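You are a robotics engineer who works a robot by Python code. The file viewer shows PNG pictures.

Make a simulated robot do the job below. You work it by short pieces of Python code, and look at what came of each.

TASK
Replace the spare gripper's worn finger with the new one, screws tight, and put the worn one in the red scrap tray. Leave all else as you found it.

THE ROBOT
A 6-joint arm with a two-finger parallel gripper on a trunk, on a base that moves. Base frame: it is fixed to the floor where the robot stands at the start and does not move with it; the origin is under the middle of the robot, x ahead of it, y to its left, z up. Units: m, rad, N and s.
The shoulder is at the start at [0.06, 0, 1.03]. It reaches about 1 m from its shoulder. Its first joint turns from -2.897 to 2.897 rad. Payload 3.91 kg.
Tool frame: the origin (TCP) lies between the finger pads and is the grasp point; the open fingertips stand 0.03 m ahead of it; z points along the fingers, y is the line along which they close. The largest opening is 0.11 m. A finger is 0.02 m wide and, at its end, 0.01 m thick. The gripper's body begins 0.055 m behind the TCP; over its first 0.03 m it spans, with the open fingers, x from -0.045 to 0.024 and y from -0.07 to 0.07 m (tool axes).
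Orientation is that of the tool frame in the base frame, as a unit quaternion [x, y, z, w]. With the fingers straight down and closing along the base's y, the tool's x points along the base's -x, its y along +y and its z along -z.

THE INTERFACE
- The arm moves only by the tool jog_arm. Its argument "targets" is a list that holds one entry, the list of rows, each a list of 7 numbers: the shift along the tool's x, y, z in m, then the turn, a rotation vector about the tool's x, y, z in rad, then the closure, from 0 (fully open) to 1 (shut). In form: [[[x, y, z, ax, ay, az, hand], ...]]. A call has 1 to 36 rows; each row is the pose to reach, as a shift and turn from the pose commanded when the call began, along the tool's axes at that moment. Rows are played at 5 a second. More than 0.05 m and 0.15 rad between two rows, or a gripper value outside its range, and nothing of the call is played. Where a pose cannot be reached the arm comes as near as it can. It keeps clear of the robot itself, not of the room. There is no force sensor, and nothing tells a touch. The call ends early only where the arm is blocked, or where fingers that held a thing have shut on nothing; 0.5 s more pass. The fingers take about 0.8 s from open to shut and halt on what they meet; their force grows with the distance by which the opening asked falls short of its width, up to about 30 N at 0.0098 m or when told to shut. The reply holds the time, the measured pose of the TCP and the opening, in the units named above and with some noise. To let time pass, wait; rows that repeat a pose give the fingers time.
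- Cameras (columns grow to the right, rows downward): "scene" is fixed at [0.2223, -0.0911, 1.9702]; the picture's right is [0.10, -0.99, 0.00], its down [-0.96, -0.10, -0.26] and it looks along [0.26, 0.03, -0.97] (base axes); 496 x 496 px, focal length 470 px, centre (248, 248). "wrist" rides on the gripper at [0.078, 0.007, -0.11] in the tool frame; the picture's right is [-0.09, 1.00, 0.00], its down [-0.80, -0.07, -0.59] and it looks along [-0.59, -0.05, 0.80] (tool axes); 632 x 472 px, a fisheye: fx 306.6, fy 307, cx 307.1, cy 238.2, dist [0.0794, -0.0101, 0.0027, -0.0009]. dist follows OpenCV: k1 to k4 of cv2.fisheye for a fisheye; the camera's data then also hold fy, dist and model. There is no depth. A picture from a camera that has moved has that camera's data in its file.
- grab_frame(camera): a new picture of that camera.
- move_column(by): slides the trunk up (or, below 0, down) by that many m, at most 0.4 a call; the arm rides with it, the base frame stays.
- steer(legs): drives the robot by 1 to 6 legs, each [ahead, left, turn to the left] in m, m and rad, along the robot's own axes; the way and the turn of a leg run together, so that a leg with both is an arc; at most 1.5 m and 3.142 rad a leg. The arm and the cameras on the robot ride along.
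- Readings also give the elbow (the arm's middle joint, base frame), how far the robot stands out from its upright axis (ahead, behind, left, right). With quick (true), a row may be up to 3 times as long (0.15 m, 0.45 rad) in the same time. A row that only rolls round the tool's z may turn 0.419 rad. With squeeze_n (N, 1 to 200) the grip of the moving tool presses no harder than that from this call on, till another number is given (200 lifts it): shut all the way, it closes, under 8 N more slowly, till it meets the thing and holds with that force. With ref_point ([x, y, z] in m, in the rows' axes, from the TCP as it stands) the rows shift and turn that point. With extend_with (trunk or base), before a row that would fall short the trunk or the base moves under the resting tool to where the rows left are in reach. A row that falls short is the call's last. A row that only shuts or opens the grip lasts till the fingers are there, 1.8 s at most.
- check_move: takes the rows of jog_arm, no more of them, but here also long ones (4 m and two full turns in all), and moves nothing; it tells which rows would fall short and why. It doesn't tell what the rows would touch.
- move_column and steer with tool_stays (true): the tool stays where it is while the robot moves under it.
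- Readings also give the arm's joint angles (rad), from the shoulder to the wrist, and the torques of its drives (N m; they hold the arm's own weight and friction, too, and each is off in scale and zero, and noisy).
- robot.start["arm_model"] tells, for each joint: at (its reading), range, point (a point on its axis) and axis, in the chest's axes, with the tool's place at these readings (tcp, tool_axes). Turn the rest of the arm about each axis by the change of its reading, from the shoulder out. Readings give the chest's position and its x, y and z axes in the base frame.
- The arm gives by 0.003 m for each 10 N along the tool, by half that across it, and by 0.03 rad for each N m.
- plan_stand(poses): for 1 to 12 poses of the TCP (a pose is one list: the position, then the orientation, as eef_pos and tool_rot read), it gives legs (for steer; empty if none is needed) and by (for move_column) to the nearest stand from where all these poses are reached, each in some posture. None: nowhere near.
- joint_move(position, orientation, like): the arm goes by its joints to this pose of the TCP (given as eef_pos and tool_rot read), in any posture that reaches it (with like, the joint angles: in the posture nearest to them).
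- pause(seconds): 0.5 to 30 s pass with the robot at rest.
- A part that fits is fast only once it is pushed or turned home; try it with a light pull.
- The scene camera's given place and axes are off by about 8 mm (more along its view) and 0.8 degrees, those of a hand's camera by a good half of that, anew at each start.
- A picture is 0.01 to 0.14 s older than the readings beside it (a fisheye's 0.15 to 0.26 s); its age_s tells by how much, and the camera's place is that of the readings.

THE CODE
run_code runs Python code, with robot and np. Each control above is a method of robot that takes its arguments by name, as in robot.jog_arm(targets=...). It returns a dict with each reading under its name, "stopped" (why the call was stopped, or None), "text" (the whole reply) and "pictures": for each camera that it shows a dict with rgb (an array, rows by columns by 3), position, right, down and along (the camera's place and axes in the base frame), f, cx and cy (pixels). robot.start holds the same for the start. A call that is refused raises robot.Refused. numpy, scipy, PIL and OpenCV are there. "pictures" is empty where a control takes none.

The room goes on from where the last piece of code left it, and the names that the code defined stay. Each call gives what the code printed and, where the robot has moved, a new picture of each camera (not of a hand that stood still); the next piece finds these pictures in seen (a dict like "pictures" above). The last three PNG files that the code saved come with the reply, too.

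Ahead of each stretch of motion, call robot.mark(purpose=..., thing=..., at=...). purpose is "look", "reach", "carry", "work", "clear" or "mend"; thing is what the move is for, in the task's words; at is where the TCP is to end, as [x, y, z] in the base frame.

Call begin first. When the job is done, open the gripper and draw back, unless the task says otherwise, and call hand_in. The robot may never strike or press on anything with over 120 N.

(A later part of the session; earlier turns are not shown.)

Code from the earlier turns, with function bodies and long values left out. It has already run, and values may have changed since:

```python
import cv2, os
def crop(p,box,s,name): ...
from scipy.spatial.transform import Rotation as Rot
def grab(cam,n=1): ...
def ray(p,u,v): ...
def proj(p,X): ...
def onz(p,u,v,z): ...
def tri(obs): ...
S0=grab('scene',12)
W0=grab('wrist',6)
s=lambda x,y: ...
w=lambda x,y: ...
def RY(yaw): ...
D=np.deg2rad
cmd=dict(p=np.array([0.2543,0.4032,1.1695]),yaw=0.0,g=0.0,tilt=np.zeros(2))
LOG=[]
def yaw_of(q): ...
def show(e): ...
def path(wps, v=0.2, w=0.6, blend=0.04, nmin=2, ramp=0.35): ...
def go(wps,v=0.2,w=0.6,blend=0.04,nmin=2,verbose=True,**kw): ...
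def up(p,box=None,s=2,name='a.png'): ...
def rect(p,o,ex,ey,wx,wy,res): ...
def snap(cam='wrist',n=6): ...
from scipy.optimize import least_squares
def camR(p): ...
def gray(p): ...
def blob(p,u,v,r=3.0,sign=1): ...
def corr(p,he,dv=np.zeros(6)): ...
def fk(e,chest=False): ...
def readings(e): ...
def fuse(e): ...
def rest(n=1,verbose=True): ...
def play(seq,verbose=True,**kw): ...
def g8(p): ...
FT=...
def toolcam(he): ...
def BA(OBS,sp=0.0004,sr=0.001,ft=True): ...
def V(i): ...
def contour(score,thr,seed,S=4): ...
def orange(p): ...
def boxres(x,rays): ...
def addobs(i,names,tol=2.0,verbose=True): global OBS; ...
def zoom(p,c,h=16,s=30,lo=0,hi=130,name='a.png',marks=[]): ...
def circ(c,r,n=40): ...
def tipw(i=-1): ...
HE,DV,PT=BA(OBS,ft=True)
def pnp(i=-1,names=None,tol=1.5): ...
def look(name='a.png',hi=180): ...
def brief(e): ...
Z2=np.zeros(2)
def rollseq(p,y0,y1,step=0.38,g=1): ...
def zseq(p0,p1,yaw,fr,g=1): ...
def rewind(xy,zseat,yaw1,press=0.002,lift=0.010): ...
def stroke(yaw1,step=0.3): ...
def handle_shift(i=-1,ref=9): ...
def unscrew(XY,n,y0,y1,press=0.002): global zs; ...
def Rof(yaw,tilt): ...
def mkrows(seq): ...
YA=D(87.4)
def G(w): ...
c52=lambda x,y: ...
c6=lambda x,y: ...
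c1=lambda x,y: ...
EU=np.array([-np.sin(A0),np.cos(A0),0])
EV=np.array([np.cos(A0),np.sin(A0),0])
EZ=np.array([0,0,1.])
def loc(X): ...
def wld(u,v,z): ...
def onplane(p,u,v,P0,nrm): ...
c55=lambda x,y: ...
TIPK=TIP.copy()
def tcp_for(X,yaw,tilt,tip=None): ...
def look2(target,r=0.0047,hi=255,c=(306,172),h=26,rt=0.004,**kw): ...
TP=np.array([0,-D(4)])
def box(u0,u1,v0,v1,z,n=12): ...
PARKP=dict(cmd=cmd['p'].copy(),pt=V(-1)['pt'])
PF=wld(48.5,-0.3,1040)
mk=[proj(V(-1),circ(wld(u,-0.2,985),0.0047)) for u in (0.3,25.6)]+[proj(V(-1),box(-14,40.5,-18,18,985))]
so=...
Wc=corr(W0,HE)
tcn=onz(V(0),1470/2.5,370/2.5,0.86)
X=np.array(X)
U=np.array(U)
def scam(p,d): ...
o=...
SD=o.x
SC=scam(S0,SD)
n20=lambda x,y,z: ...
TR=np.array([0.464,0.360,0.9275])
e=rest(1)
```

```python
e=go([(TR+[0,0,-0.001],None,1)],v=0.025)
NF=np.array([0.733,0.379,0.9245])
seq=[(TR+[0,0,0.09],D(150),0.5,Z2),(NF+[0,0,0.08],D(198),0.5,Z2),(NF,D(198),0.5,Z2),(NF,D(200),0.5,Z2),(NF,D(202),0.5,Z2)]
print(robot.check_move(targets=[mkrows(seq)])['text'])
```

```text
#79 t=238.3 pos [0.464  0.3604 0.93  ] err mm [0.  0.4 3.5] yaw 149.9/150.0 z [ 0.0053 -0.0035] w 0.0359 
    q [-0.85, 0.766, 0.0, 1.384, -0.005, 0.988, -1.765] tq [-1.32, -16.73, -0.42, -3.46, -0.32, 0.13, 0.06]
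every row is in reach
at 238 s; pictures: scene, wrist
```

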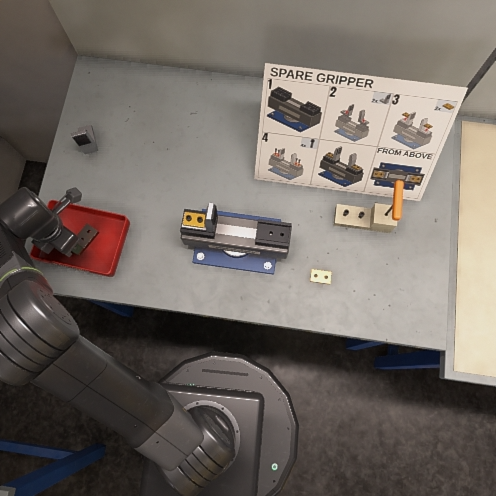

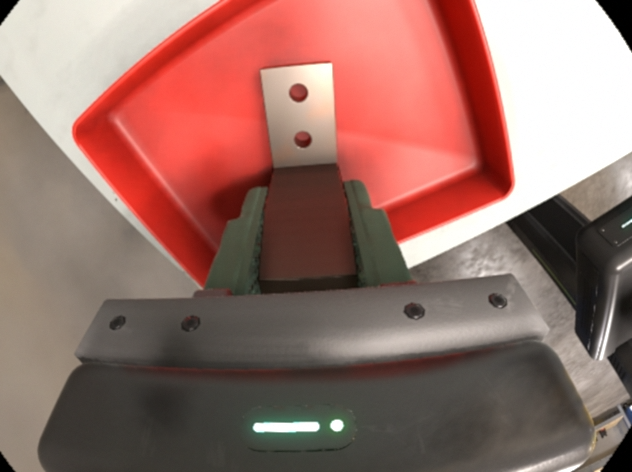

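```python
robot.mark(purpose='clear',thing='worn finger',at=(TR+[0,0,0.08]).tolist())
p=TR+[0,0,0.0025]
e=play([(p,D(150),1,Z2),(p,D(150),G(0.058),Z2)],verbose=False)
robot.mark(purpose='reach',thing='new finger',at=NF.tolist())
e=go([(TR+[0,0,0.092],D(150),G(0.06)),(NF+[-0.03,-0.01,0.085],D(197),G(0.06)),(NF+[0,0,0.045],D(199),G(0.06))],v=0.18,blend=0.025); e=rest(1)
up(e['W2'],(200,20,420,300),s=4.5)
```

```text
#81 t=242.4 pos [0.7327 0.3785 0.9681] err mm [-0.3 -0.5 -1.4] yaw -161.2/199.0 z [-0.002  -0.0003] w 0.0608 
    q [-0.597, 1.312, 0.0, 0.157, 0.0, 1.672, -2.873] tq [-0.21, -30.67, -0.36, -8.25, -1.23, -0.23, 0.08]
  rest: p [0.7317 0.379  0.9685] err [-1.2529 -0.0312 -0.9528] rot [-0.3225  2.1655 -2.7583] w 0.0608 tq [ -0.02 -30.66  -0.57  -8.31  -1.18  -0.1    0.05]
at 243 s; pictures: scene, wrist, a.png
```

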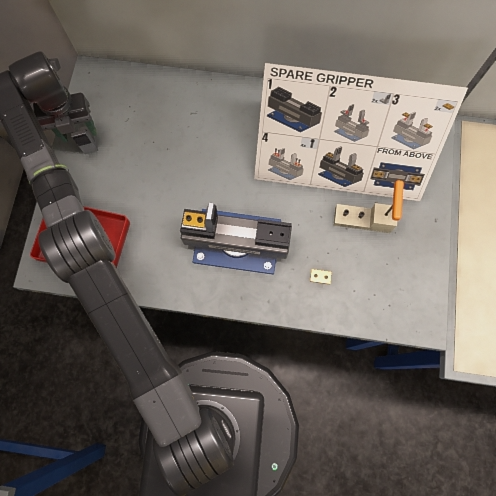

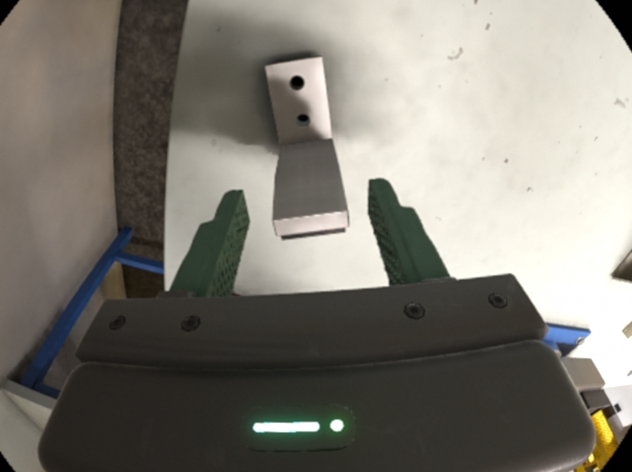

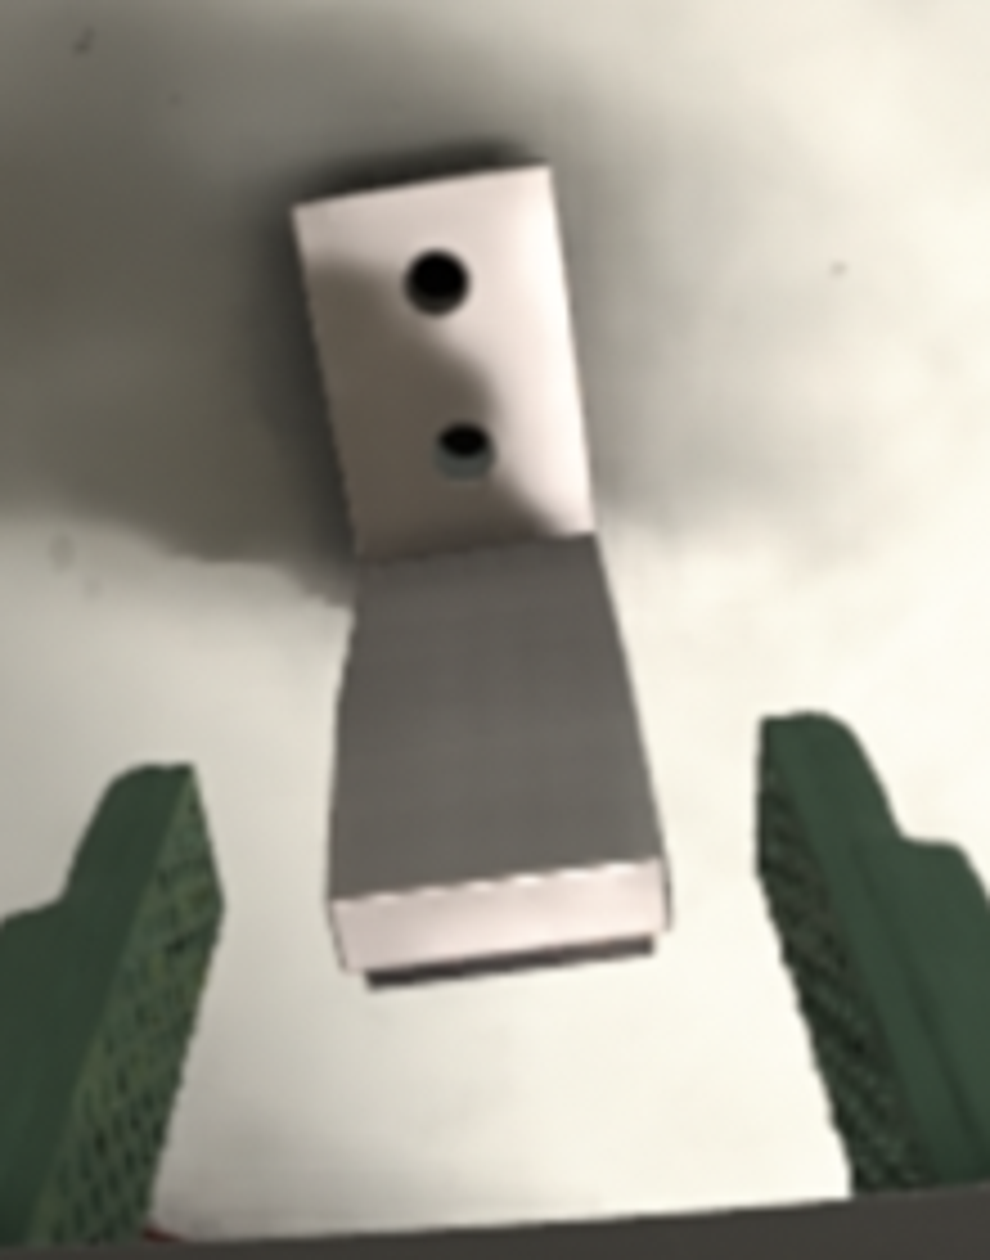

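```python
q=V(81); cc=[(292,207),(550,165),(595,531),(356,563)]
for z in (0.870,0.872,0.874):
    C=np.array([onz(q,200+x/4.5,20+y/4.5,z) for x,y in cc]); h=np.array([onz(q,200+x/4.5,20+y/4.5,z) for x,y in [(437,283),(465,452)]])
    d=(C[0]+C[1]-C[2]-C[3])/2; L=np.linalg.norm(d); d/=L
    print(z,'w',np.linalg.norm(C[0]-C[1]),np.linalg.norm(C[2]-C[3]),'L',L,'ang',np.rad2deg(np.arctan2(d[1],d[0])),np.rad2deg(np.arctan2(*(C[0]-C[1])[1::-1]))-90,'pitch',np.linalg.norm(h[0]-h[1]),'grip',h[0]-d*0.050,(C[2]+C[3])/2-d*0.0095)
```

```text
0.87 w 0.03629712808282297 0.037073962539435776 L 0.0544326221852734 ang 21.737135290214628 22.434238675422307 pitch 0.02538194525310557 grip [0.731 0.378 0.87 ] [0.7311 0.3783 0.87  ]
0.872 w 0.03594443034557901 0.03671371633294557 L 0.05390370257947989 ang 21.737135290214606 22.43423867542225 pitch 0.025135309909471885 grip [0.7313 0.378  0.872 ] [0.7318 0.3785 0.872 ]
0.874 w 0.035591732608335105 0.03635347012645537 L 0.053374782973686564 ang 21.737135290214603 22.434238675422364 pitch 0.024888674565838407 grip [0.7316 0.378  0.874 ] [0.7324 0.3786 0.874 ]
at 243 s; pictures: none, as the robot has not moved
```

```python
NF=np.array([0.7321,0.3783,0.9265])
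e=play(path([(NF,D(202),G(0.05))],v=0.07)+[(NF,D(202),1.0,Z2)]); e=rest(1); GRN=V(-1)
up(e['W2'],(200,20,420,300),s=4.5)
```

```text
#82 t=245.5 pos [0.7322 0.3795 0.9248] err mm [ 0.1  1.2 -1.7] yaw -158.1/202.0 z [-0.0004  0.002 ] w 0.0358 
    q [-0.597, 1.333, 0.0, 0.23, 0.002, 1.574, -2.929] tq [-0.54, -30.43, -0.55, -7.91, -1.22, -0.29, -0.01]
  rest: p [0.7327 0.3799 0.9251] err [ 0.649   1.6304 -1.3513] rot [ 1.4594  0.9219 -0.6689] w 0.0358 tq [ -0.32 -29.67  -0.08  -8.54  -1.12   0.03  -0.05]
at 246 s; pictures: scene, wrist, a.png
```

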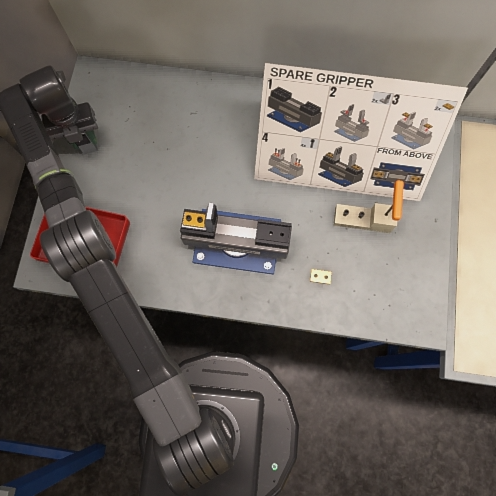

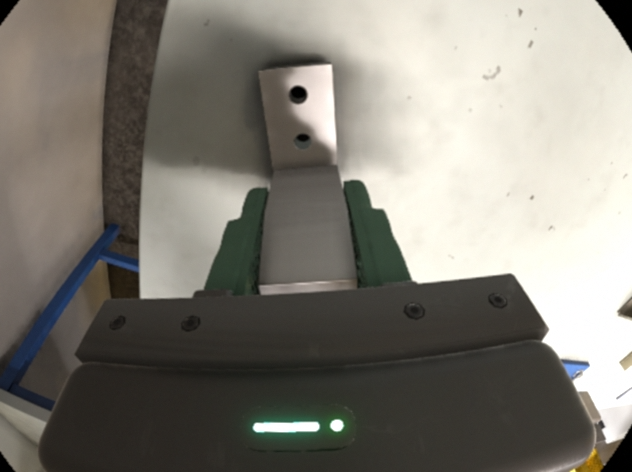

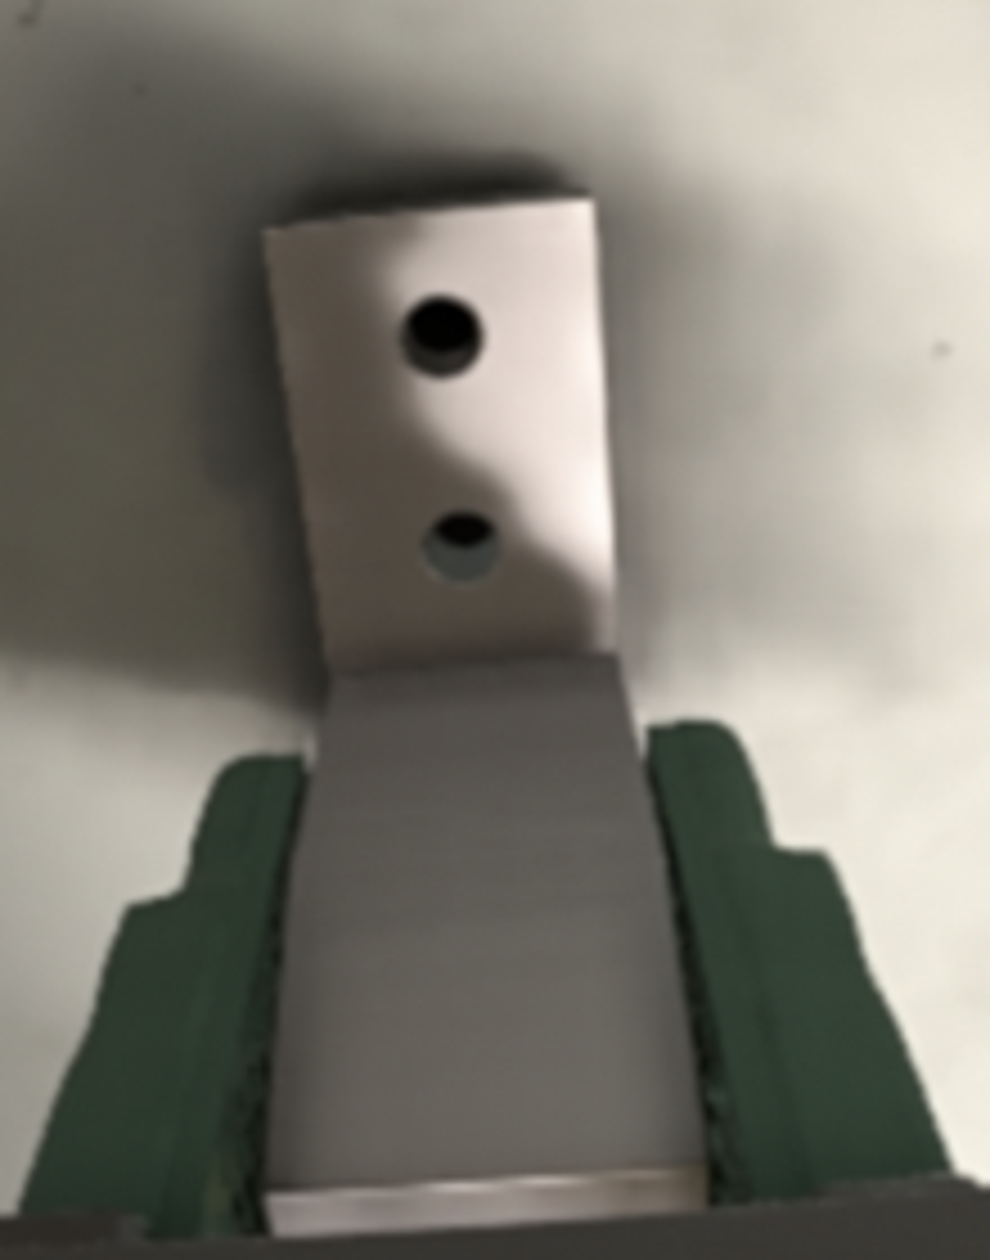

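```python
robot.mark(purpose='carry',thing='new finger to the jaw',at=PF.tolist())
e=go([(NF+[-0.008,-0.004,0.05],D(201),1),((0.61,0.16,1.15),D(135),1),(wld(112,3,1160),D(92),1),(wld(92,-0.3,1075),YA,1)],v=0.18,blend=0.03); e=rest(1); SEAT2=len(LOG)-1
up(e['W2'],(220,0,400,180),s=7)
```

```text
#83 t=251.7 pos [ 0.5201 -0.0393  1.0727] err mm [ 0.5  0.6 -2.3] yaw 87.6/87.4 z [0.0001 0.0028] w 0.0358 
    q [-0.054, 0.424, 0.0, 1.475, 0.003, 1.243, -1.477] tq [-0.67, -15.38, -0.33, -7.68, -1.3, -0.09, 0.07]
  rest: p [ 0.5199 -0.0393  1.0735] err [ 0.3112  0.5758 -1.5134] rot [3.845  0.6086 3.282 ] w 0.0358 tq [ -0.33 -15.65  -0.22  -7.72  -1.34  -0.03   0.03]
at 252 s; pictures: scene, wrist, a.png
```

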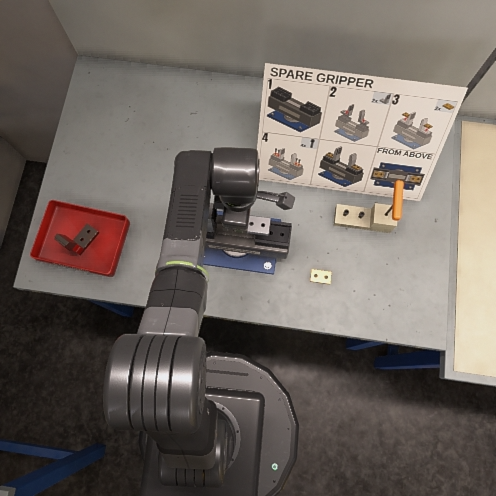

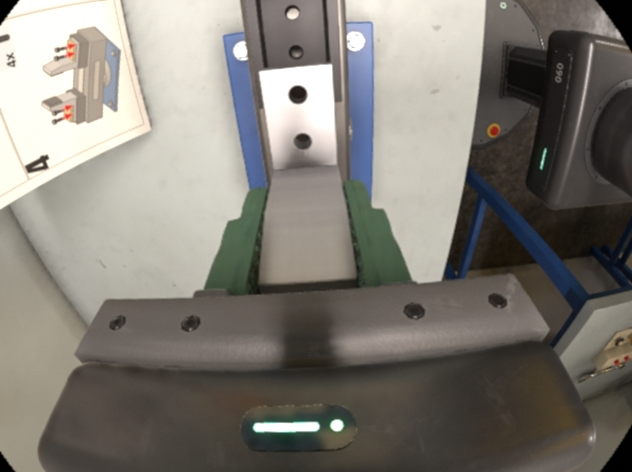

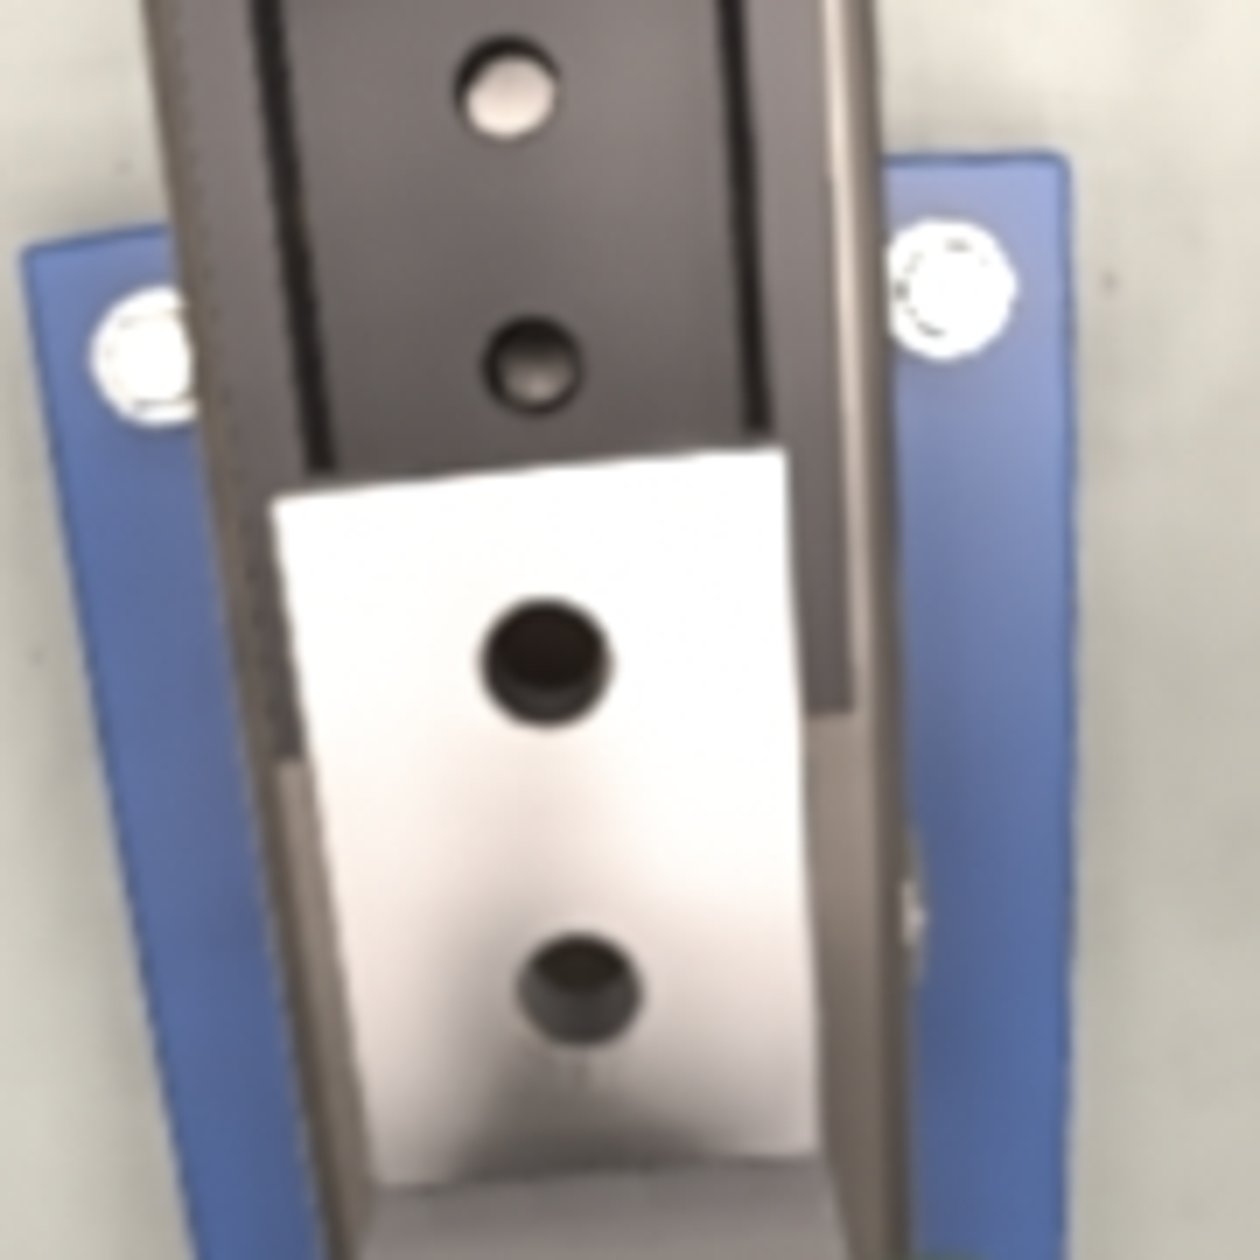

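```python
from scipy.sparse import lil_matrix
from scipy.ndimage import map_coordinates
def rays_v(p,uv):
    xd=(uv[:,0]-p['cx'])/p['f']; yd=(uv[:,1]-p['cy'])/p['fy']; td=np.hypot(xd,yd); th=td.copy(); k=p['dist']
    for _ in range(12): th=td/(1+k[0]*th**2+k[1]*th**4+k[2]*th**6+k[3]*th**8)
    s_=np.sin(th)/np.maximum(td,1e-9)
    return np.outer(xd*s_,p['right'])+np.outer(yd*s_,p['down'])+np.outer(np.cos(th),p['along'])
GC={}
def GI(i):
    k=(i,id(LOG[i]['W2']['rgb']))
    if k not in GC: GC[k]=gray(LOG[i]['W2']).astype(np.float32)
    return GC[k]
def handmask(i,u,v):
    w_=LOG[i]['grip_width']
    if v>268: return True
    if v>168 and abs(u-310)<w_*1000*1.0+32+(v-168)*0.9: return True
    return False
def match(lm,X,i,qi,qr,h=6,sr=4):
    u,v=proj(qi,X)[0]
    if not(h+sr+1<u<631-h-sr-1 and h+sr+1<v<400) or handmask(i,u,v): return None
    x0,y0=int(u),int(v); Y,Xg=np.mgrid[y0-h:y0+h+1,x0-h:x0+h+1]; uv=np.c_[Xg.ravel(),Y.ravel()]+0.5
    d=rays_v(qi,uv); Pw=qi['position']+d*(((X-qi['position'])@lm['n'])/(d@lm['n']))[:,None]
    r=proj(qr,Pw)-proj(qr,X)+lm['uv']-0.5
    T=map_coordinates(lm['sp'],[r[:,1],r[:,0]],order=3,prefilter=False,mode='nearest').reshape(Y.shape).astype(np.float32)
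    I=GI(i)[y0-h-sr:y0+h+sr+1,x0-h-sr:x0+h+sr+1]; C=cv2.matchTemplate(I,T,cv2.TM_CCOEFF_NORMED); iy,ix=np.unravel_index(C.argmax(),C.shape)
    if C.max()<0.8 or min(ix,iy)==0 or max(ix,iy)==2*sr: return None
    try: cc,Wm=cv2.findTransformECC(T,I,np.array([[1,0,ix],[0,1,iy]],np.float32),cv2.MOTION_TRANSLATION,(3,20,1e-4),None,1)
    except cv2.error: return None
    if cc<0.93: return None
    return u+Wm[0,2]-sr,v+Wm[1,2]-sr
from scipy.ndimage import spline_filter
SPL={}
LM=[]
def newlm(i,uv,X,n,kind):
    if i not in SPL: SPL[i]=spline_filter(GI(i),3)
    LM.append(dict(i=i,uv=np.array(uv,float),X=np.array(X),n=np.array(n),sp=SPL[i],kind=kind))
# sign plane
sg=[PT[k] for k in('ss1','ss2','ss3','ss4')]+[tri([(V(2),238/3,502/3),(V(3),420/3,679/3),(V(1),60/3,582/3)])[0],tri([(V(2),832/3,840/3),(V(1),754/3,710/3)])[0]]
sg=np.array(sg); SP0=sg.mean(0); SN=np.linalg.svd(sg-SP0)[2][2]; print(SN,(sg-SP0)@SN)
for i in (68,75,52,83,4,2,56,64,1):
    q=V(i); f=cv2.goodFeaturesToTrack(GI(i),200,0.02,11,blockSize=7)[:,0]+0.5; c=0
    for u,v in f:
        if handmask(i,u,v) or u<12 or v<12 or u>620: continue
        X=onplane(q,u,v,SP0,SN)
        if (X-q['position'])@ray(q,u,v)[1]>0 and 0.872<X[2]<1.1 and -0.47<X[1]<-0.06 and not(i in(1,2,4) and orange(q)[int(v)-8:int(v)+9,int(u)-8:int(u)+9].max()>0.6) and c<14: newlm(i,(u,v),X,SN,'sign'); c+=1
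for i in (68,75,73,6,83):
    q=V(i); g=GI(i); dog=cv2.GaussianBlur(g,(0,0),3)-cv2.GaussianBlur(g,(0,0),1); mx=cv2.dilate(dog,np.ones((9,9))); med=cv2.medianBlur(g.astype(np.uint8),11); flat=cv2.erode(med,np.ones((15,15)))>125
    for y,x in zip(*np.where((dog==mx)&(dog>7)&flat)):
        X=onz(q,x+.5,y+.5,0.86)
        if 0.35<X[0]<0.68 and -0.45<X[1]<0.1 and y>9 and not handmask(i,x,y) and not(0.44<X[0]<0.6 and X[1]>-0.14) and all(np.linalg.norm(l['X']-X)>0.004 for l in LM): newlm(i,(x+.5,y+.5),X,EZ,'table')
for i,uv,z in [(75,(365,93),0.874),(75,(381.5,71),0.868),(75,(224,85),0.868),(68,(380,104),0.868),(68,(230,118),0.868),(83,(341.5,102),0.977),(75,(351,185),0.977),(68,(348.5,122.5),0.977),(68,(254,131),0.977)]:
    newlm(i,uv,onz(V(i),*uv,z),EZ,'part')
VIEWS=[1,2,4,5,6,7,8,9,27,48,52,53,55,56,58,60,61,63,64,68,69,70,71,73,75,77,83]
def collect(views):
    O=[]; Q={i:V(i) for i in set(views)|{l['i'] for l in LM}}
    for j,l in enumerate(LM):
        for i in views:
            m=tuple(l['uv']) if i==l['i'] else match(l,l['X'],i,Q[i],Q[l['i']])
            if m: O.append((i,j,*m))
    return O
O=collect(VIEWS); from collections import Counter
print(len(LM),Counter(l['kind'] for l in LM),len(O),Counter(o[0] for o in O))
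```

```text
[-0.8788  0.041   0.4754] [-0.  0. -0.  0. -0. -0.]
204 Counter({'sign': 121, 'table': 74, 'part': 9}) 1486 Counter({52: 89, 68: 89, 71: 88, 55: 81, 63: 76, 75: 75, 60: 74, 1: 73, 61: 72, 53: 69, 70: 67, 69: 66, 48: 57, 77: 57, 83: 56, 2: 52, 64: 48, 73: 43, 4: 41, 5: 39, 56: 33, 58: 25, 7: 25, 6: 24, 9: 24, 8: 22, 27: 21})
at 252 s; pictures: none, as the robot has not moved
```

```python
def BA2(O,views):
    global HE
    cnt=Counter(o[1] for o in O); js=[j for j in sorted(cnt) if cnt[j]>=3]; jx={j:k for k,j in enumerate(js)}; O=[o for o in O if o[1] in jx]; nv=len(views)
    by={v:np.array([(jx[o[1]],o[2],o[3]) for o in O if o[0]==v]).reshape(-1,3) for v in views}; F=np.array(FT)
    tb=np.array([k for k,j in enumerate(js) if LM[j]['kind']=='table']); X0=np.array([LM[j]['X'] for j in js])
    sig=np.array([[.0004]*3+[.001]*3 if LOG[v].get('steady') else [.001]*3+[.004]*3 for v in views]); n0=9+6*nv
    def res(x):
        he=x[:6];f=x[6:8];dv=x[9:n0].reshape(-1,6);X=x[n0:].reshape(-1,3); r=[]
        for k,v in enumerate(views): b=by[v]; r.append(((proj(corr(LOG[v]['W2'],he,dv[k]),X[b[:,0].astype(int)])-b[:,1:])/0.15).ravel())
        r+=[he/np.array([.003]*3+[.006]*3),f/np.array([.001,.0005]),(dv/sig).ravel(),(X[tb,2]-x[8])/0.0002,((X-X0)/0.05).ravel(),((proj(toolcam(he),np.c_[F[:,1]*(0.01+f[0]),F[:,2]*(F[:,0]/2+f[1]),0.03+0*F[:,0]])-F[:,3:5])/0.8).ravel()]
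        return np.concatenate(r)
    x=np.r_[HE,-0.001,0.0012,0.86,np.concatenate([DV.get(v,np.zeros(6)) for v in views]),X0.ravel()]; no=2*len(O)
    for it in range(7):
        r=res(x); J=np.empty((len(r),len(x)))
        for k in range(len(x)): x2=x.copy(); x2[k]+=1e-6; J[:,k]=(res(x2)-r)/1e-6
        wt=1/np.sqrt(1+(r/(2 if it>1 else 6))**2); x=x-np.linalg.lstsq(J*wt[:,None],r*wt,rcond=None)[0]
    r=res(x); print('median px',np.median(np.abs(r[:no]))*0.15,'out',np.mean(np.abs(r[:no])>4),'he',x[:6]*1000,'table',x[8])
    HE=x[:6]
    for k,v in enumerate(views): DV[v]=x[9+6*k:15+6*k]
    for l in LM: l['ok']=False
    for k,j in enumerate(js): LM[j]['X']=x[n0+3*k:n0+3*k+3]; LM[j]['ok']=True
HE_old=HE.copy(); DV_old=dict(DV)
BA2(O,VIEWS); O=collect(VIEWS); print(len(O)); BA2(O,VIEWS)
for v in VIEWS: print(v,np.round(DV[v]*1000,2),sum(o[0]==v for o in O))
```

```text
median px 0.032364645102703093 out 0.019148936170212766 he [-2.2843 -0.7099  3.1442 -3.883   7.3    -0.9304] table 0.8602798503884495
1500
median px 0.032338732416732796 out 0.01753155680224404 he [-2.2511 -0.7275  3.1519 -3.9188  7.1176 -1.157 ] table 0.8602811561068012
1 [ 0.48  0.38 -0.05  2.71  9.46 -4.98] 73
2 [ 0.53  0.21 -0.56  0.14  0.1  -0.41] 53
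4 [ 0.13  0.34  0.6   1.24 -0.53 -0.15] 42
5 [-0.07  0.13  0.45  0.75 -0.23 -0.01] 41
6 [-0.01 -0.07  0.08 -0.72 -0.14 -0.65] 24
7 [ 0.17 -0.08  0.2  -0.98 -1.42 -0.31] 24
8 [ 0.12 -0.36 -0.31  0.79  0.56 -0.29] 24
9 [ 0.48 -0.24 -0.14  0.53 -0.14 -0.24] 25
27 [ 0.21  0.22  0.03  0.32 -0.45  3.66] 23
48 [ 0.33  1.21 -0.86  0.17  0.47 -1.45] 58
52 [ 0.77  0.21  1.02  0.21 -0.24 -1.1 ] 90
53 [-0.08 -0.11  0.32  0.21 -0.76 -0.01] 69
55 [-0.17  0.16  0.75  0.19 -0.81  0.89] 82
56 [-0.48 -0.11 -0.06 -0.51  0.49 -0.06] 35
58 [-0.42  0.06 -0.2  -0.51  0.31 -0.34] 25
60 [-0.03  0.19 -0.29 -0.93  0.06  0.4 ] 74
61 [-0.17 -0.09  0.01 -0.44  1.63  1.73] 72
63 [ 0.1  -0.21 -0.39 -0.23 -0.1   0.43] 76
64 [ 0.61 -0.51 -1.01  0.38  0.4  -1.39] 50
68 [ 0.48  0.39 -0.15  0.22  0.39 -0.44] 89
69 [-0.42 -0.18  0.33  0.4   0.35 -0.25] 65
70 [-0.75 -0.83  0.62 -0.44  0.19  0.6 ] 66
71 [-0.06 -0.04 -0.3  -0.57 -0.02  1.24] 88
73 [-0.45 -0.19 -0.62  0.15  0.4  -0.23] 43
75 [-0.1   0.19  0.54  1.42 -1.65 -0.03] 76
77 [-0.05  0.27 -0.42  0.3  -0.58  0.14] 57
83 [-0.18 -0.07  0.09 -0.12  0.54  0.59] 56
at 252 s; pictures: none, as the robot has not moved
```

```python
def pnp(i=-1,**kw):
    i=i%len(LOG); Q={k:V(k) for k in {l['i'] for l in LM}}; n=0
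    for it in range(2):
        q=V(i); X=[];U=[]
        for l in LM:
            if not l['ok']: continue
            m=match(l,l['X'],i,q,Q[l['i']])
            if m: X.append(l['X']);U.append(m)
        n=len(X)
        if n<3: return n
        X=np.array(X);U=np.array(U)
        f=lambda d:np.r_[((proj(corr(LOG[i]['W2'],HE,d),X)-U)/0.15).ravel(),d/np.array([.0005]*3+[.0012]*3)]
        DV[i]=least_squares(f,DV.get(i,np.zeros(6)),loss='cauchy',f_scale=6 if it==0 else 2,x_scale=.001).x
    return n
def samp(q,P):
    uv=proj(q,P.reshape(-1,3))-0.5; return map_coordinates(gray(q),[uv[:,1],uv[:,0]],order=3,mode='nearest').reshape(P.shape[:-1])
def fitcirc(q,c,r=0.0047,dr=0.0016,arc=None,sign=1):
    c=np.array(c,float)
    for it in range(3):
        a=np.linspace(0,2*np.pi,48,endpoint=False) if arc is None else np.linspace(*arc,30); dirs=np.outer(np.cos(a),EU)+np.outer(np.sin(a),EV); rs=np.linspace(r-dr,r+dr,65)
        g=samp(q,c+dirs[:,None]*rs[None,:,None]); gr=sign*np.gradient(g,axis=1); re=rs[gr.argmax(1)]
        o=least_squares(lambda x:(re-x[2]-x[0]*np.cos(a)-x[1]*np.sin(a))*1e4,[0,0,r],loss='cauchy',f_scale=1.5,x_scale=1e-4)
        c=c+o.x[0]*EU+o.x[1]*EV; r=o.x[2]; dr=max(0.0008,dr*0.7)
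    return c,r
def trihole(views,c,**kw):
    c=np.array(c)
    for it in range(2):
        fs=[fitcirc(V(i),c,**kw) for i in views]; c,res=tri([(V(i),*proj(V(i),f[0])[0]) for i,f in zip(views,fs)])
    return c,np.round(np.array(res)*1000,2),np.round([f[1]*2000 for f in fs],1)
for i,us in ((83,(0,25)),(77,(25,))):
    for u in us:
        c,r=fitcirc(V(i),wld(u,0,973),r=0.0046,dr=0.0009); print('jaw',i,loc(c),r*2000)
for u in (-1,24.3):
    c,r=fitcirc(V(75),wld(u,0,985.5)); print('worn foot',loc(c),r*2000)
for u in (42,67.3):
    c,r=fitcirc(V(83),wld(u,0,1000*V(83)['pt'][2]-53)); print('held',loc(c),r*2000,V(83)['Rt'].T@(c-V(83)['pt']))
for u,vs in ((0,(55,60,63,68,69)),(25.3,(63,68,69))):
    c,res,d=trihole(vs,wld(u,0,992.5)); print('plate',loc(c),res,d)
    for z in (993,994): print('   ',[loc(fitcirc(V(i),wld(u,0,z))[0])[:2] for i in vs])
for i in (83,77):
  for u in (0,10,20,30):
    vs=np.linspace(-24,24,481); g=samp(V(i),np.array([wld(u,v,977) for v in vs])); gr=np.gradient(g)
    print(i,u,'channel',vs[20:90][gr[20:90].argmin()],vs[20:90][gr[20:90].argmax()],vs[390:460][gr[390:460].argmin()],vs[390:460][gr[390:460].argmax()])
for n,vs in (('h1',(2,4,5,6,48)),('h2',(2,4,5,6,48,56,58))): print(n,PT[n],trihole(vs,PT[n]))
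for i in (9,8): q=V(i); print(loc(q['pt']+q['Rt']@TIPK))
for i in (16,22,26,41,45,47): pnp(i); q=V(i); print(i,loc(q['pt']+q['Rt']@TIPK))
```

```text
jaw 83 [  0.5   0.2 973. ] 9.75269315134282
jaw 83 [ 24.8   0.2 973. ] 8.86909860567176
jaw 77 [ 24.8  -0.1 973. ] 10.509738076818243
worn foot [ -0.8  -0.2 985.5] 9.250973754853133
worn foot [ 24.4  -0.2 985.5] 8.73862831539872
held [  43.9   -0.1 1020.6] 9.332080294600598 [0.0488 0.0001 0.0528]
held [  69.1   -0.3 1020.6] 9.128604657837867 [0.0236 0.0001 0.0529]
plate [ -0.2  -0.1 993.3] [0.16 0.16 0.11 0.11 0.49] [8.9 8.6 8.9 8.9 9. ]
    [array([0.1, 0. ]), array([-0.1,  0.1]), array([-0.,  0.]), array([-0.1,  0. ]), array([-0.3, -0.5])]
    [array([-0.5, -0. ]), array([-0.6,  0. ]), array([-0.5, -0. ]), array([-0.6, -0. ]), array([-0.9, -0.6])]
plate [ 26.9   0.1 990.2] [0.2  0.18 0.33] [8.9 8.7 8.7]
    [array([25. ,  0.2]), array([25.2,  0.2]), array([24.8, -0.3])]
    [array([24.4,  0.2]), array([24.5,  0.1]), array([24. , -0.4])]
83 0 channel -20.2 -18.0 18.400000000000006 20.900000000000006
83 10 channel -20.4 -17.9 18.400000000000006 21.1
83 20 channel -20.1 -18.0 18.400000000000006 20.800000000000004
83 30 channel -20.4 -17.8 18.400000000000006 21.0
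77 0 channel -20.4 -18.4 18.5 20.800000000000004
77 10 channel -20.0 -18.1 18.6 20.800000000000004
77 20 channel -20.3 -18.0 18.6 20.900000000000006
77 30 channel -20.0 -18.2 18.400000000000006 20.900000000000006
h1 [ 0.6067 -0.3227  0.8818] (array([ 0.6067, -0.3226,  0.8825]), array([0.14, 0.09, 0.02, 0.06, 0.16]), array([9.1, 9.1, 9.1, 8.6, 9. ]))
h2 [ 0.6085 -0.2847  0.882 ] (array([ 0.6087, -0.2846,  0.8822]), array([0.09, 0.09, 0.07, 0.18, 0.1 , 0.1 , 0.09]), array([8.9, 8.7, 9. , 8.8, 8.8, 9.4, 9.3]))
[ -0.2   0.5 996. ]
[ -0.2   0.2 995.8]
16 [ -0.1   0.2 997.1]
22 [   0.     0.4 1000.5]
26 [  -0.     0.8 1001.1]
41 [ 24.9   0.2 999. ]
45 [  24.7   -0.1 1000.7]
47 [  24.5    0.  1000.8]
at 252 s; pictures: none, as the robot has not moved
```

```python
FH=[np.array([0.0488,0.0001,0.0528]),np.array([0.0236,0.0001,0.0529])]
def fh(i=-1): q=V(i); return [loc(q['pt']+q['Rt']@h) for h in FH]
e=go([(wld(52,0,1062),YA-0.002,1),(wld(48.0,0.0,1047),YA-0.003,1)],v=0.07,blend=0.015); e=rest(1); print(pnp(),fh())
```

```text
#84 t=254.1 pos [ 0.5173 -0.0838  1.0464] err mm [-0.6  0.  -0.6] yaw 87.2/87.2 z [-0.0001 -0.0028] w 0.0358 
    q [0.038, 0.461, 0.0, 1.508, -0.003, 1.173, -1.559] tq [-0.25, -15.93, -0.25, -7.6, -1.36, -0.12, -0.06]
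  rest: p [ 0.5168 -0.0832  1.0463] err [-1.0528  0.6317 -0.6609] rot [-2.7979  0.8461 -0.5349] w 0.0358 tq [  0.05 -16.37  -0.4   -7.86  -1.25  -0.03   0.  ]
74 [array([ -0.5,  -1.5, 993.9]), array([ 24.7,  -1.4, 993.8])]
at 255 s; pictures: scene, wrist
```

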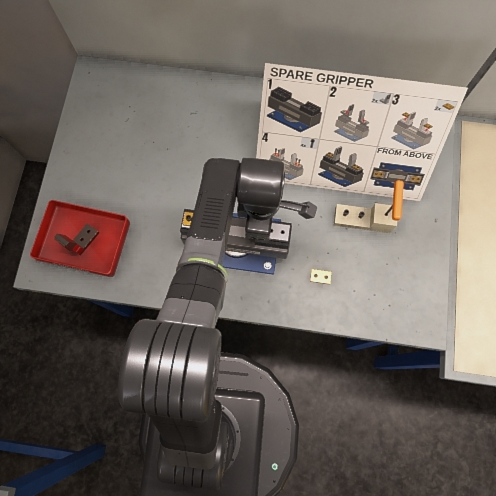

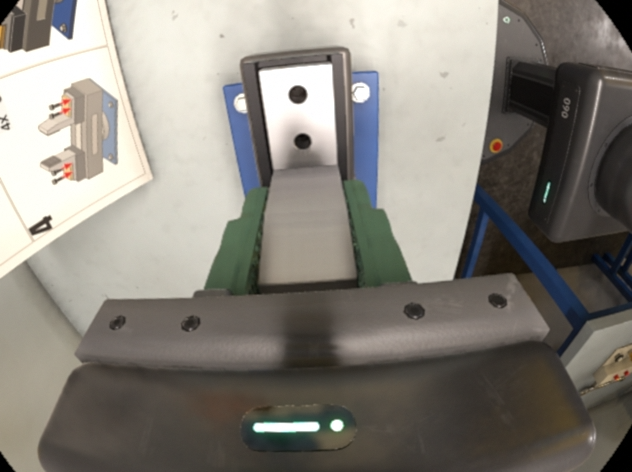

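```python
e=go([(wld(48.3,1.4,1044),None,1),(wld(48.3,1.4,1039.5),None,1)],v=0.015,verbose=False); e=rest(1); print(pnp(),fh())
for u in (0,25): c,r=fitcirc(V(-1),wld(u,0,fh()[0][2])); print(loc(c),r*2000)
zoom(V(-1),(300,110),60,11,hi=255);
```

```text
rest: p [ 0.5188 -0.0836  1.0392] err [-0.4981  0.0126 -0.2975] rot [-1.0017  1.0029 -2.0523] w 0.0358 tq [  0.12 -16.15  -0.81  -7.94  -1.46  -0.06  -0.03]
73 [array([ -0.6,   0.5, 986.2]), array([ 24.6,   0.6, 986. ])]
[ -0.6   0.6 986.2] 9.268660275154751
[ 24.4   0.6 986.2] 8.81543982869219
at 256 s; pictures: scene, wrist, a.png
```

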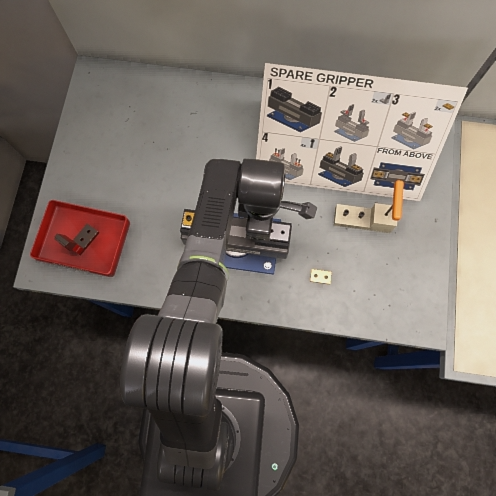

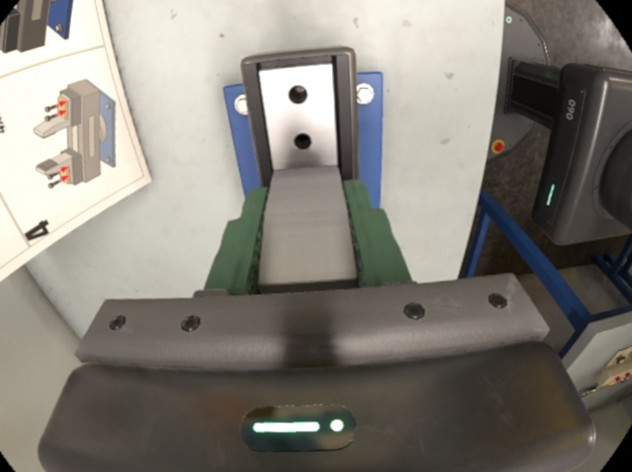

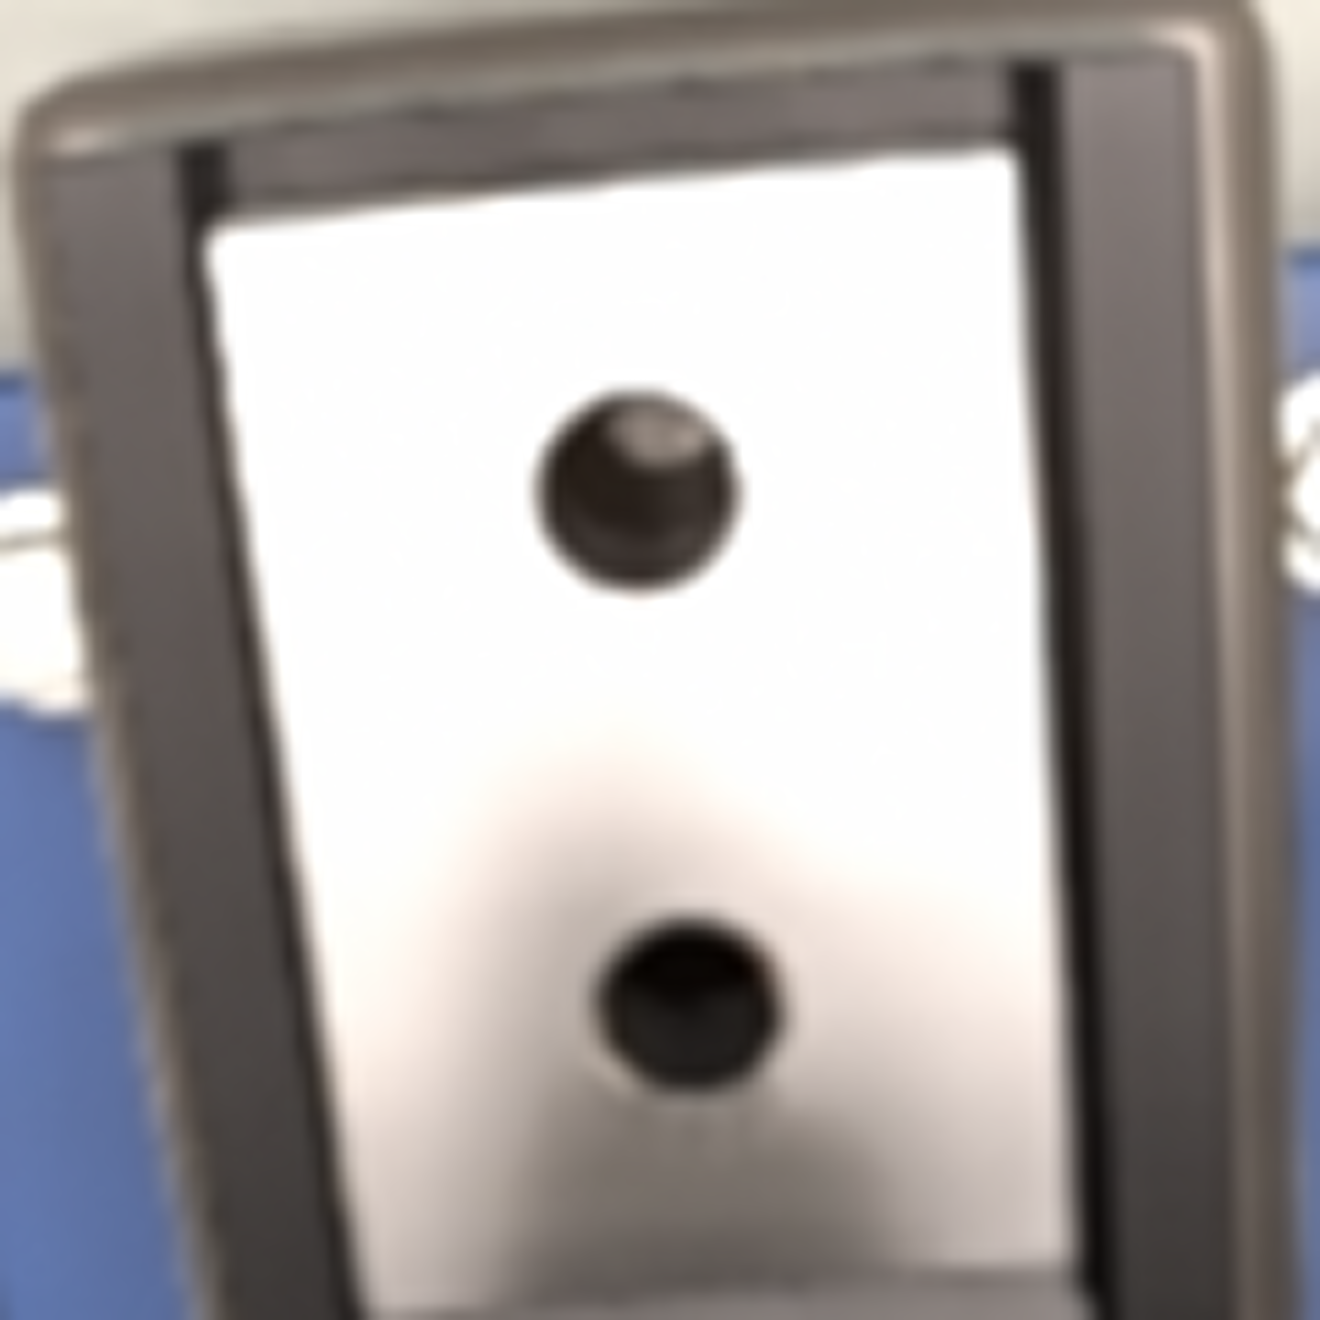

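```python
e=play([(wld(48.8,1.1,1039.3),cmd['yaw'],1,Z2),(wld(48.8,1.0,1038.5),cmd['yaw'],1,Z2),(wld(48.8,1.0,1037.6),cmd['yaw'],1,Z2)],verbose=False); e=rest(1); print(pnp(),fh())
for u in (0,25): c,r=fitcirc(V(-1),wld(u,0,fh()[0][2])); print(loc(c),r*2000)
```

```text
rest: p [ 0.5187 -0.0824  1.0375] err [-0.253   0.65   -0.1346] rot [-1.7967  1.5816 -0.213 ] w 0.0358 tq [  0.02 -15.91  -0.41  -6.93  -1.36  -0.04   0.05]
74 [array([ -0. ,   0.5, 984.6]), array([ 25.2,   0.6, 984.4])]
[ -0.    0.6 984.6] 9.307209102327766
[ 25.    0.6 984.6] 8.827685950743613
at 258 s; pictures: scene, wrist
```

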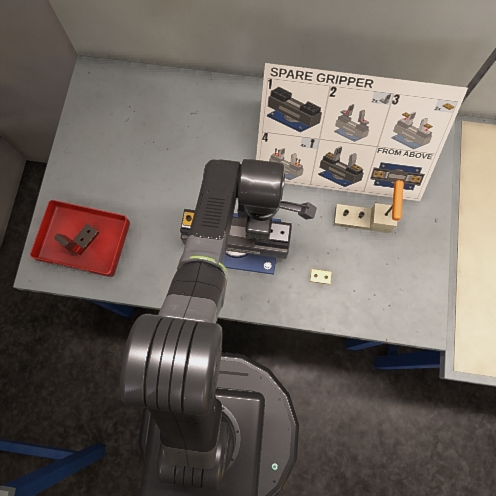

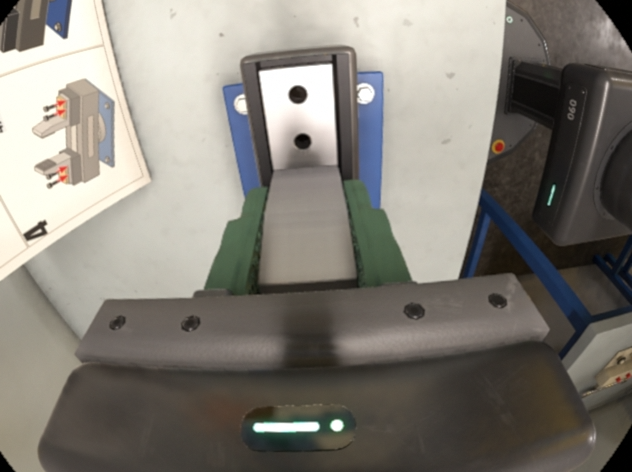

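```python
e=play([(wld(48.8,0.5,1037.6),cmd['yaw'],1,Z2),(wld(48.8,0.4,1037.2),cmd['yaw'],1,Z2),(wld(48.8,0.4,1036.4),cmd['yaw'],1,Z2)],verbose=False); e=rest(1); print(pnp(),fh())
for u in (0,25): c,r=fitcirc(V(-1),wld(u,0,fh()[0][2])); print(loc(c),r*2000)
```

```text
rest: p [ 0.5181 -0.0827  1.0369] err [-0.1927  0.377   0.502 ] rot [-1.2985  1.1689 -0.4487] w 0.0358 tq [ -0.09 -14.97  -0.34  -6.13  -1.13   0.05  -0.04]
74 [array([  0.3,   0. , 984.6]), array([ 25.5,   0.1, 984.5])]
[  0.2   0.1 984.6] 9.27928502056326
[ 25.3   0.1 984.6] 8.82945984265392
at 259 s; pictures: scene, wrist
```

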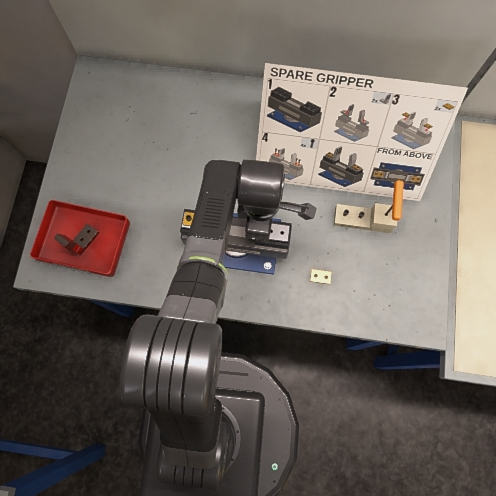

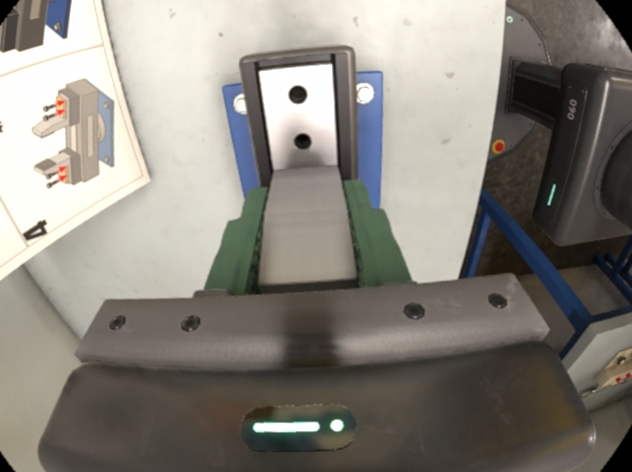

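```python
robot.mark(purpose='clear',thing='new finger',at=wld(5,0,1050).tolist())
e=play([(cmd['p'],cmd['yaw'],G(0.040),Z2),(cmd['p'],cmd['yaw'],G(0.054),Z2)],verbose=False)
e=go([(wld(8,0,1050),YA,G(0.054))],v=0.1,verbose=False); e=rest(1); print(pnp()); iF=len(LOG)-1
for u in (0,25): c,r=fitcirc(V(-1),wld(u,0,984.6)); print(loc(c),r*2000)
zoom(V(-1),(305,160),60,11,hi=255);
robot.mark(purpose='reach',thing='brass clamp plate',at=PARKP['cmd'].tolist())
e=go([((0.456,-0.235,1.035),YA,G(0.05),TP),(PARKP['cmd']+[0,0,0.0],YA,G(0.042),TP)],v=0.16,blend=0.05); e=rest(1); pnp(); print(V(-1)['pt'],V(73)['pt'])
```

```text
rest: p [ 0.5159 -0.1238  1.0498] err [-0.1233 -0.0257 -0.2284] rot [-0.4048  1.1986 -3.5691] w 0.0537 tq [ -0.32 -15.43  -0.38  -7.12  -1.19  -0.14   0.  ]
96
[  0.7   0.  984.6] 8.74779951636366
[ 25.7   0.  984.6] 8.6116542304459
#90 t=264.7 pos [ 0.451  -0.2405  0.8923] err mm [-1.  -2.5 -0.3] yaw 87.4/87.4 z [-0.0012  0.0736] w 0.0425 
    q [0.435, 0.71, 0.0, 1.634, 0.089, 0.831, -2.023] tq [-0.1, -18.35, -0.37, -4.58, -0.93, -0.07, -0.01]
  rest: p [ 0.4509 -0.2399  0.8928] err [-1.1372 -1.8641  0.1486] rot [5.1302 4.6749 0.5869] w 0.0425 tq [ -0.59 -19.01  -0.15  -4.49  -0.95   0.01   0.01]
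[ 0.4514 -0.2386  0.8924] [ 0.4517 -0.238   0.8923]
at 265 s; pictures: scene, wrist, a.png
```

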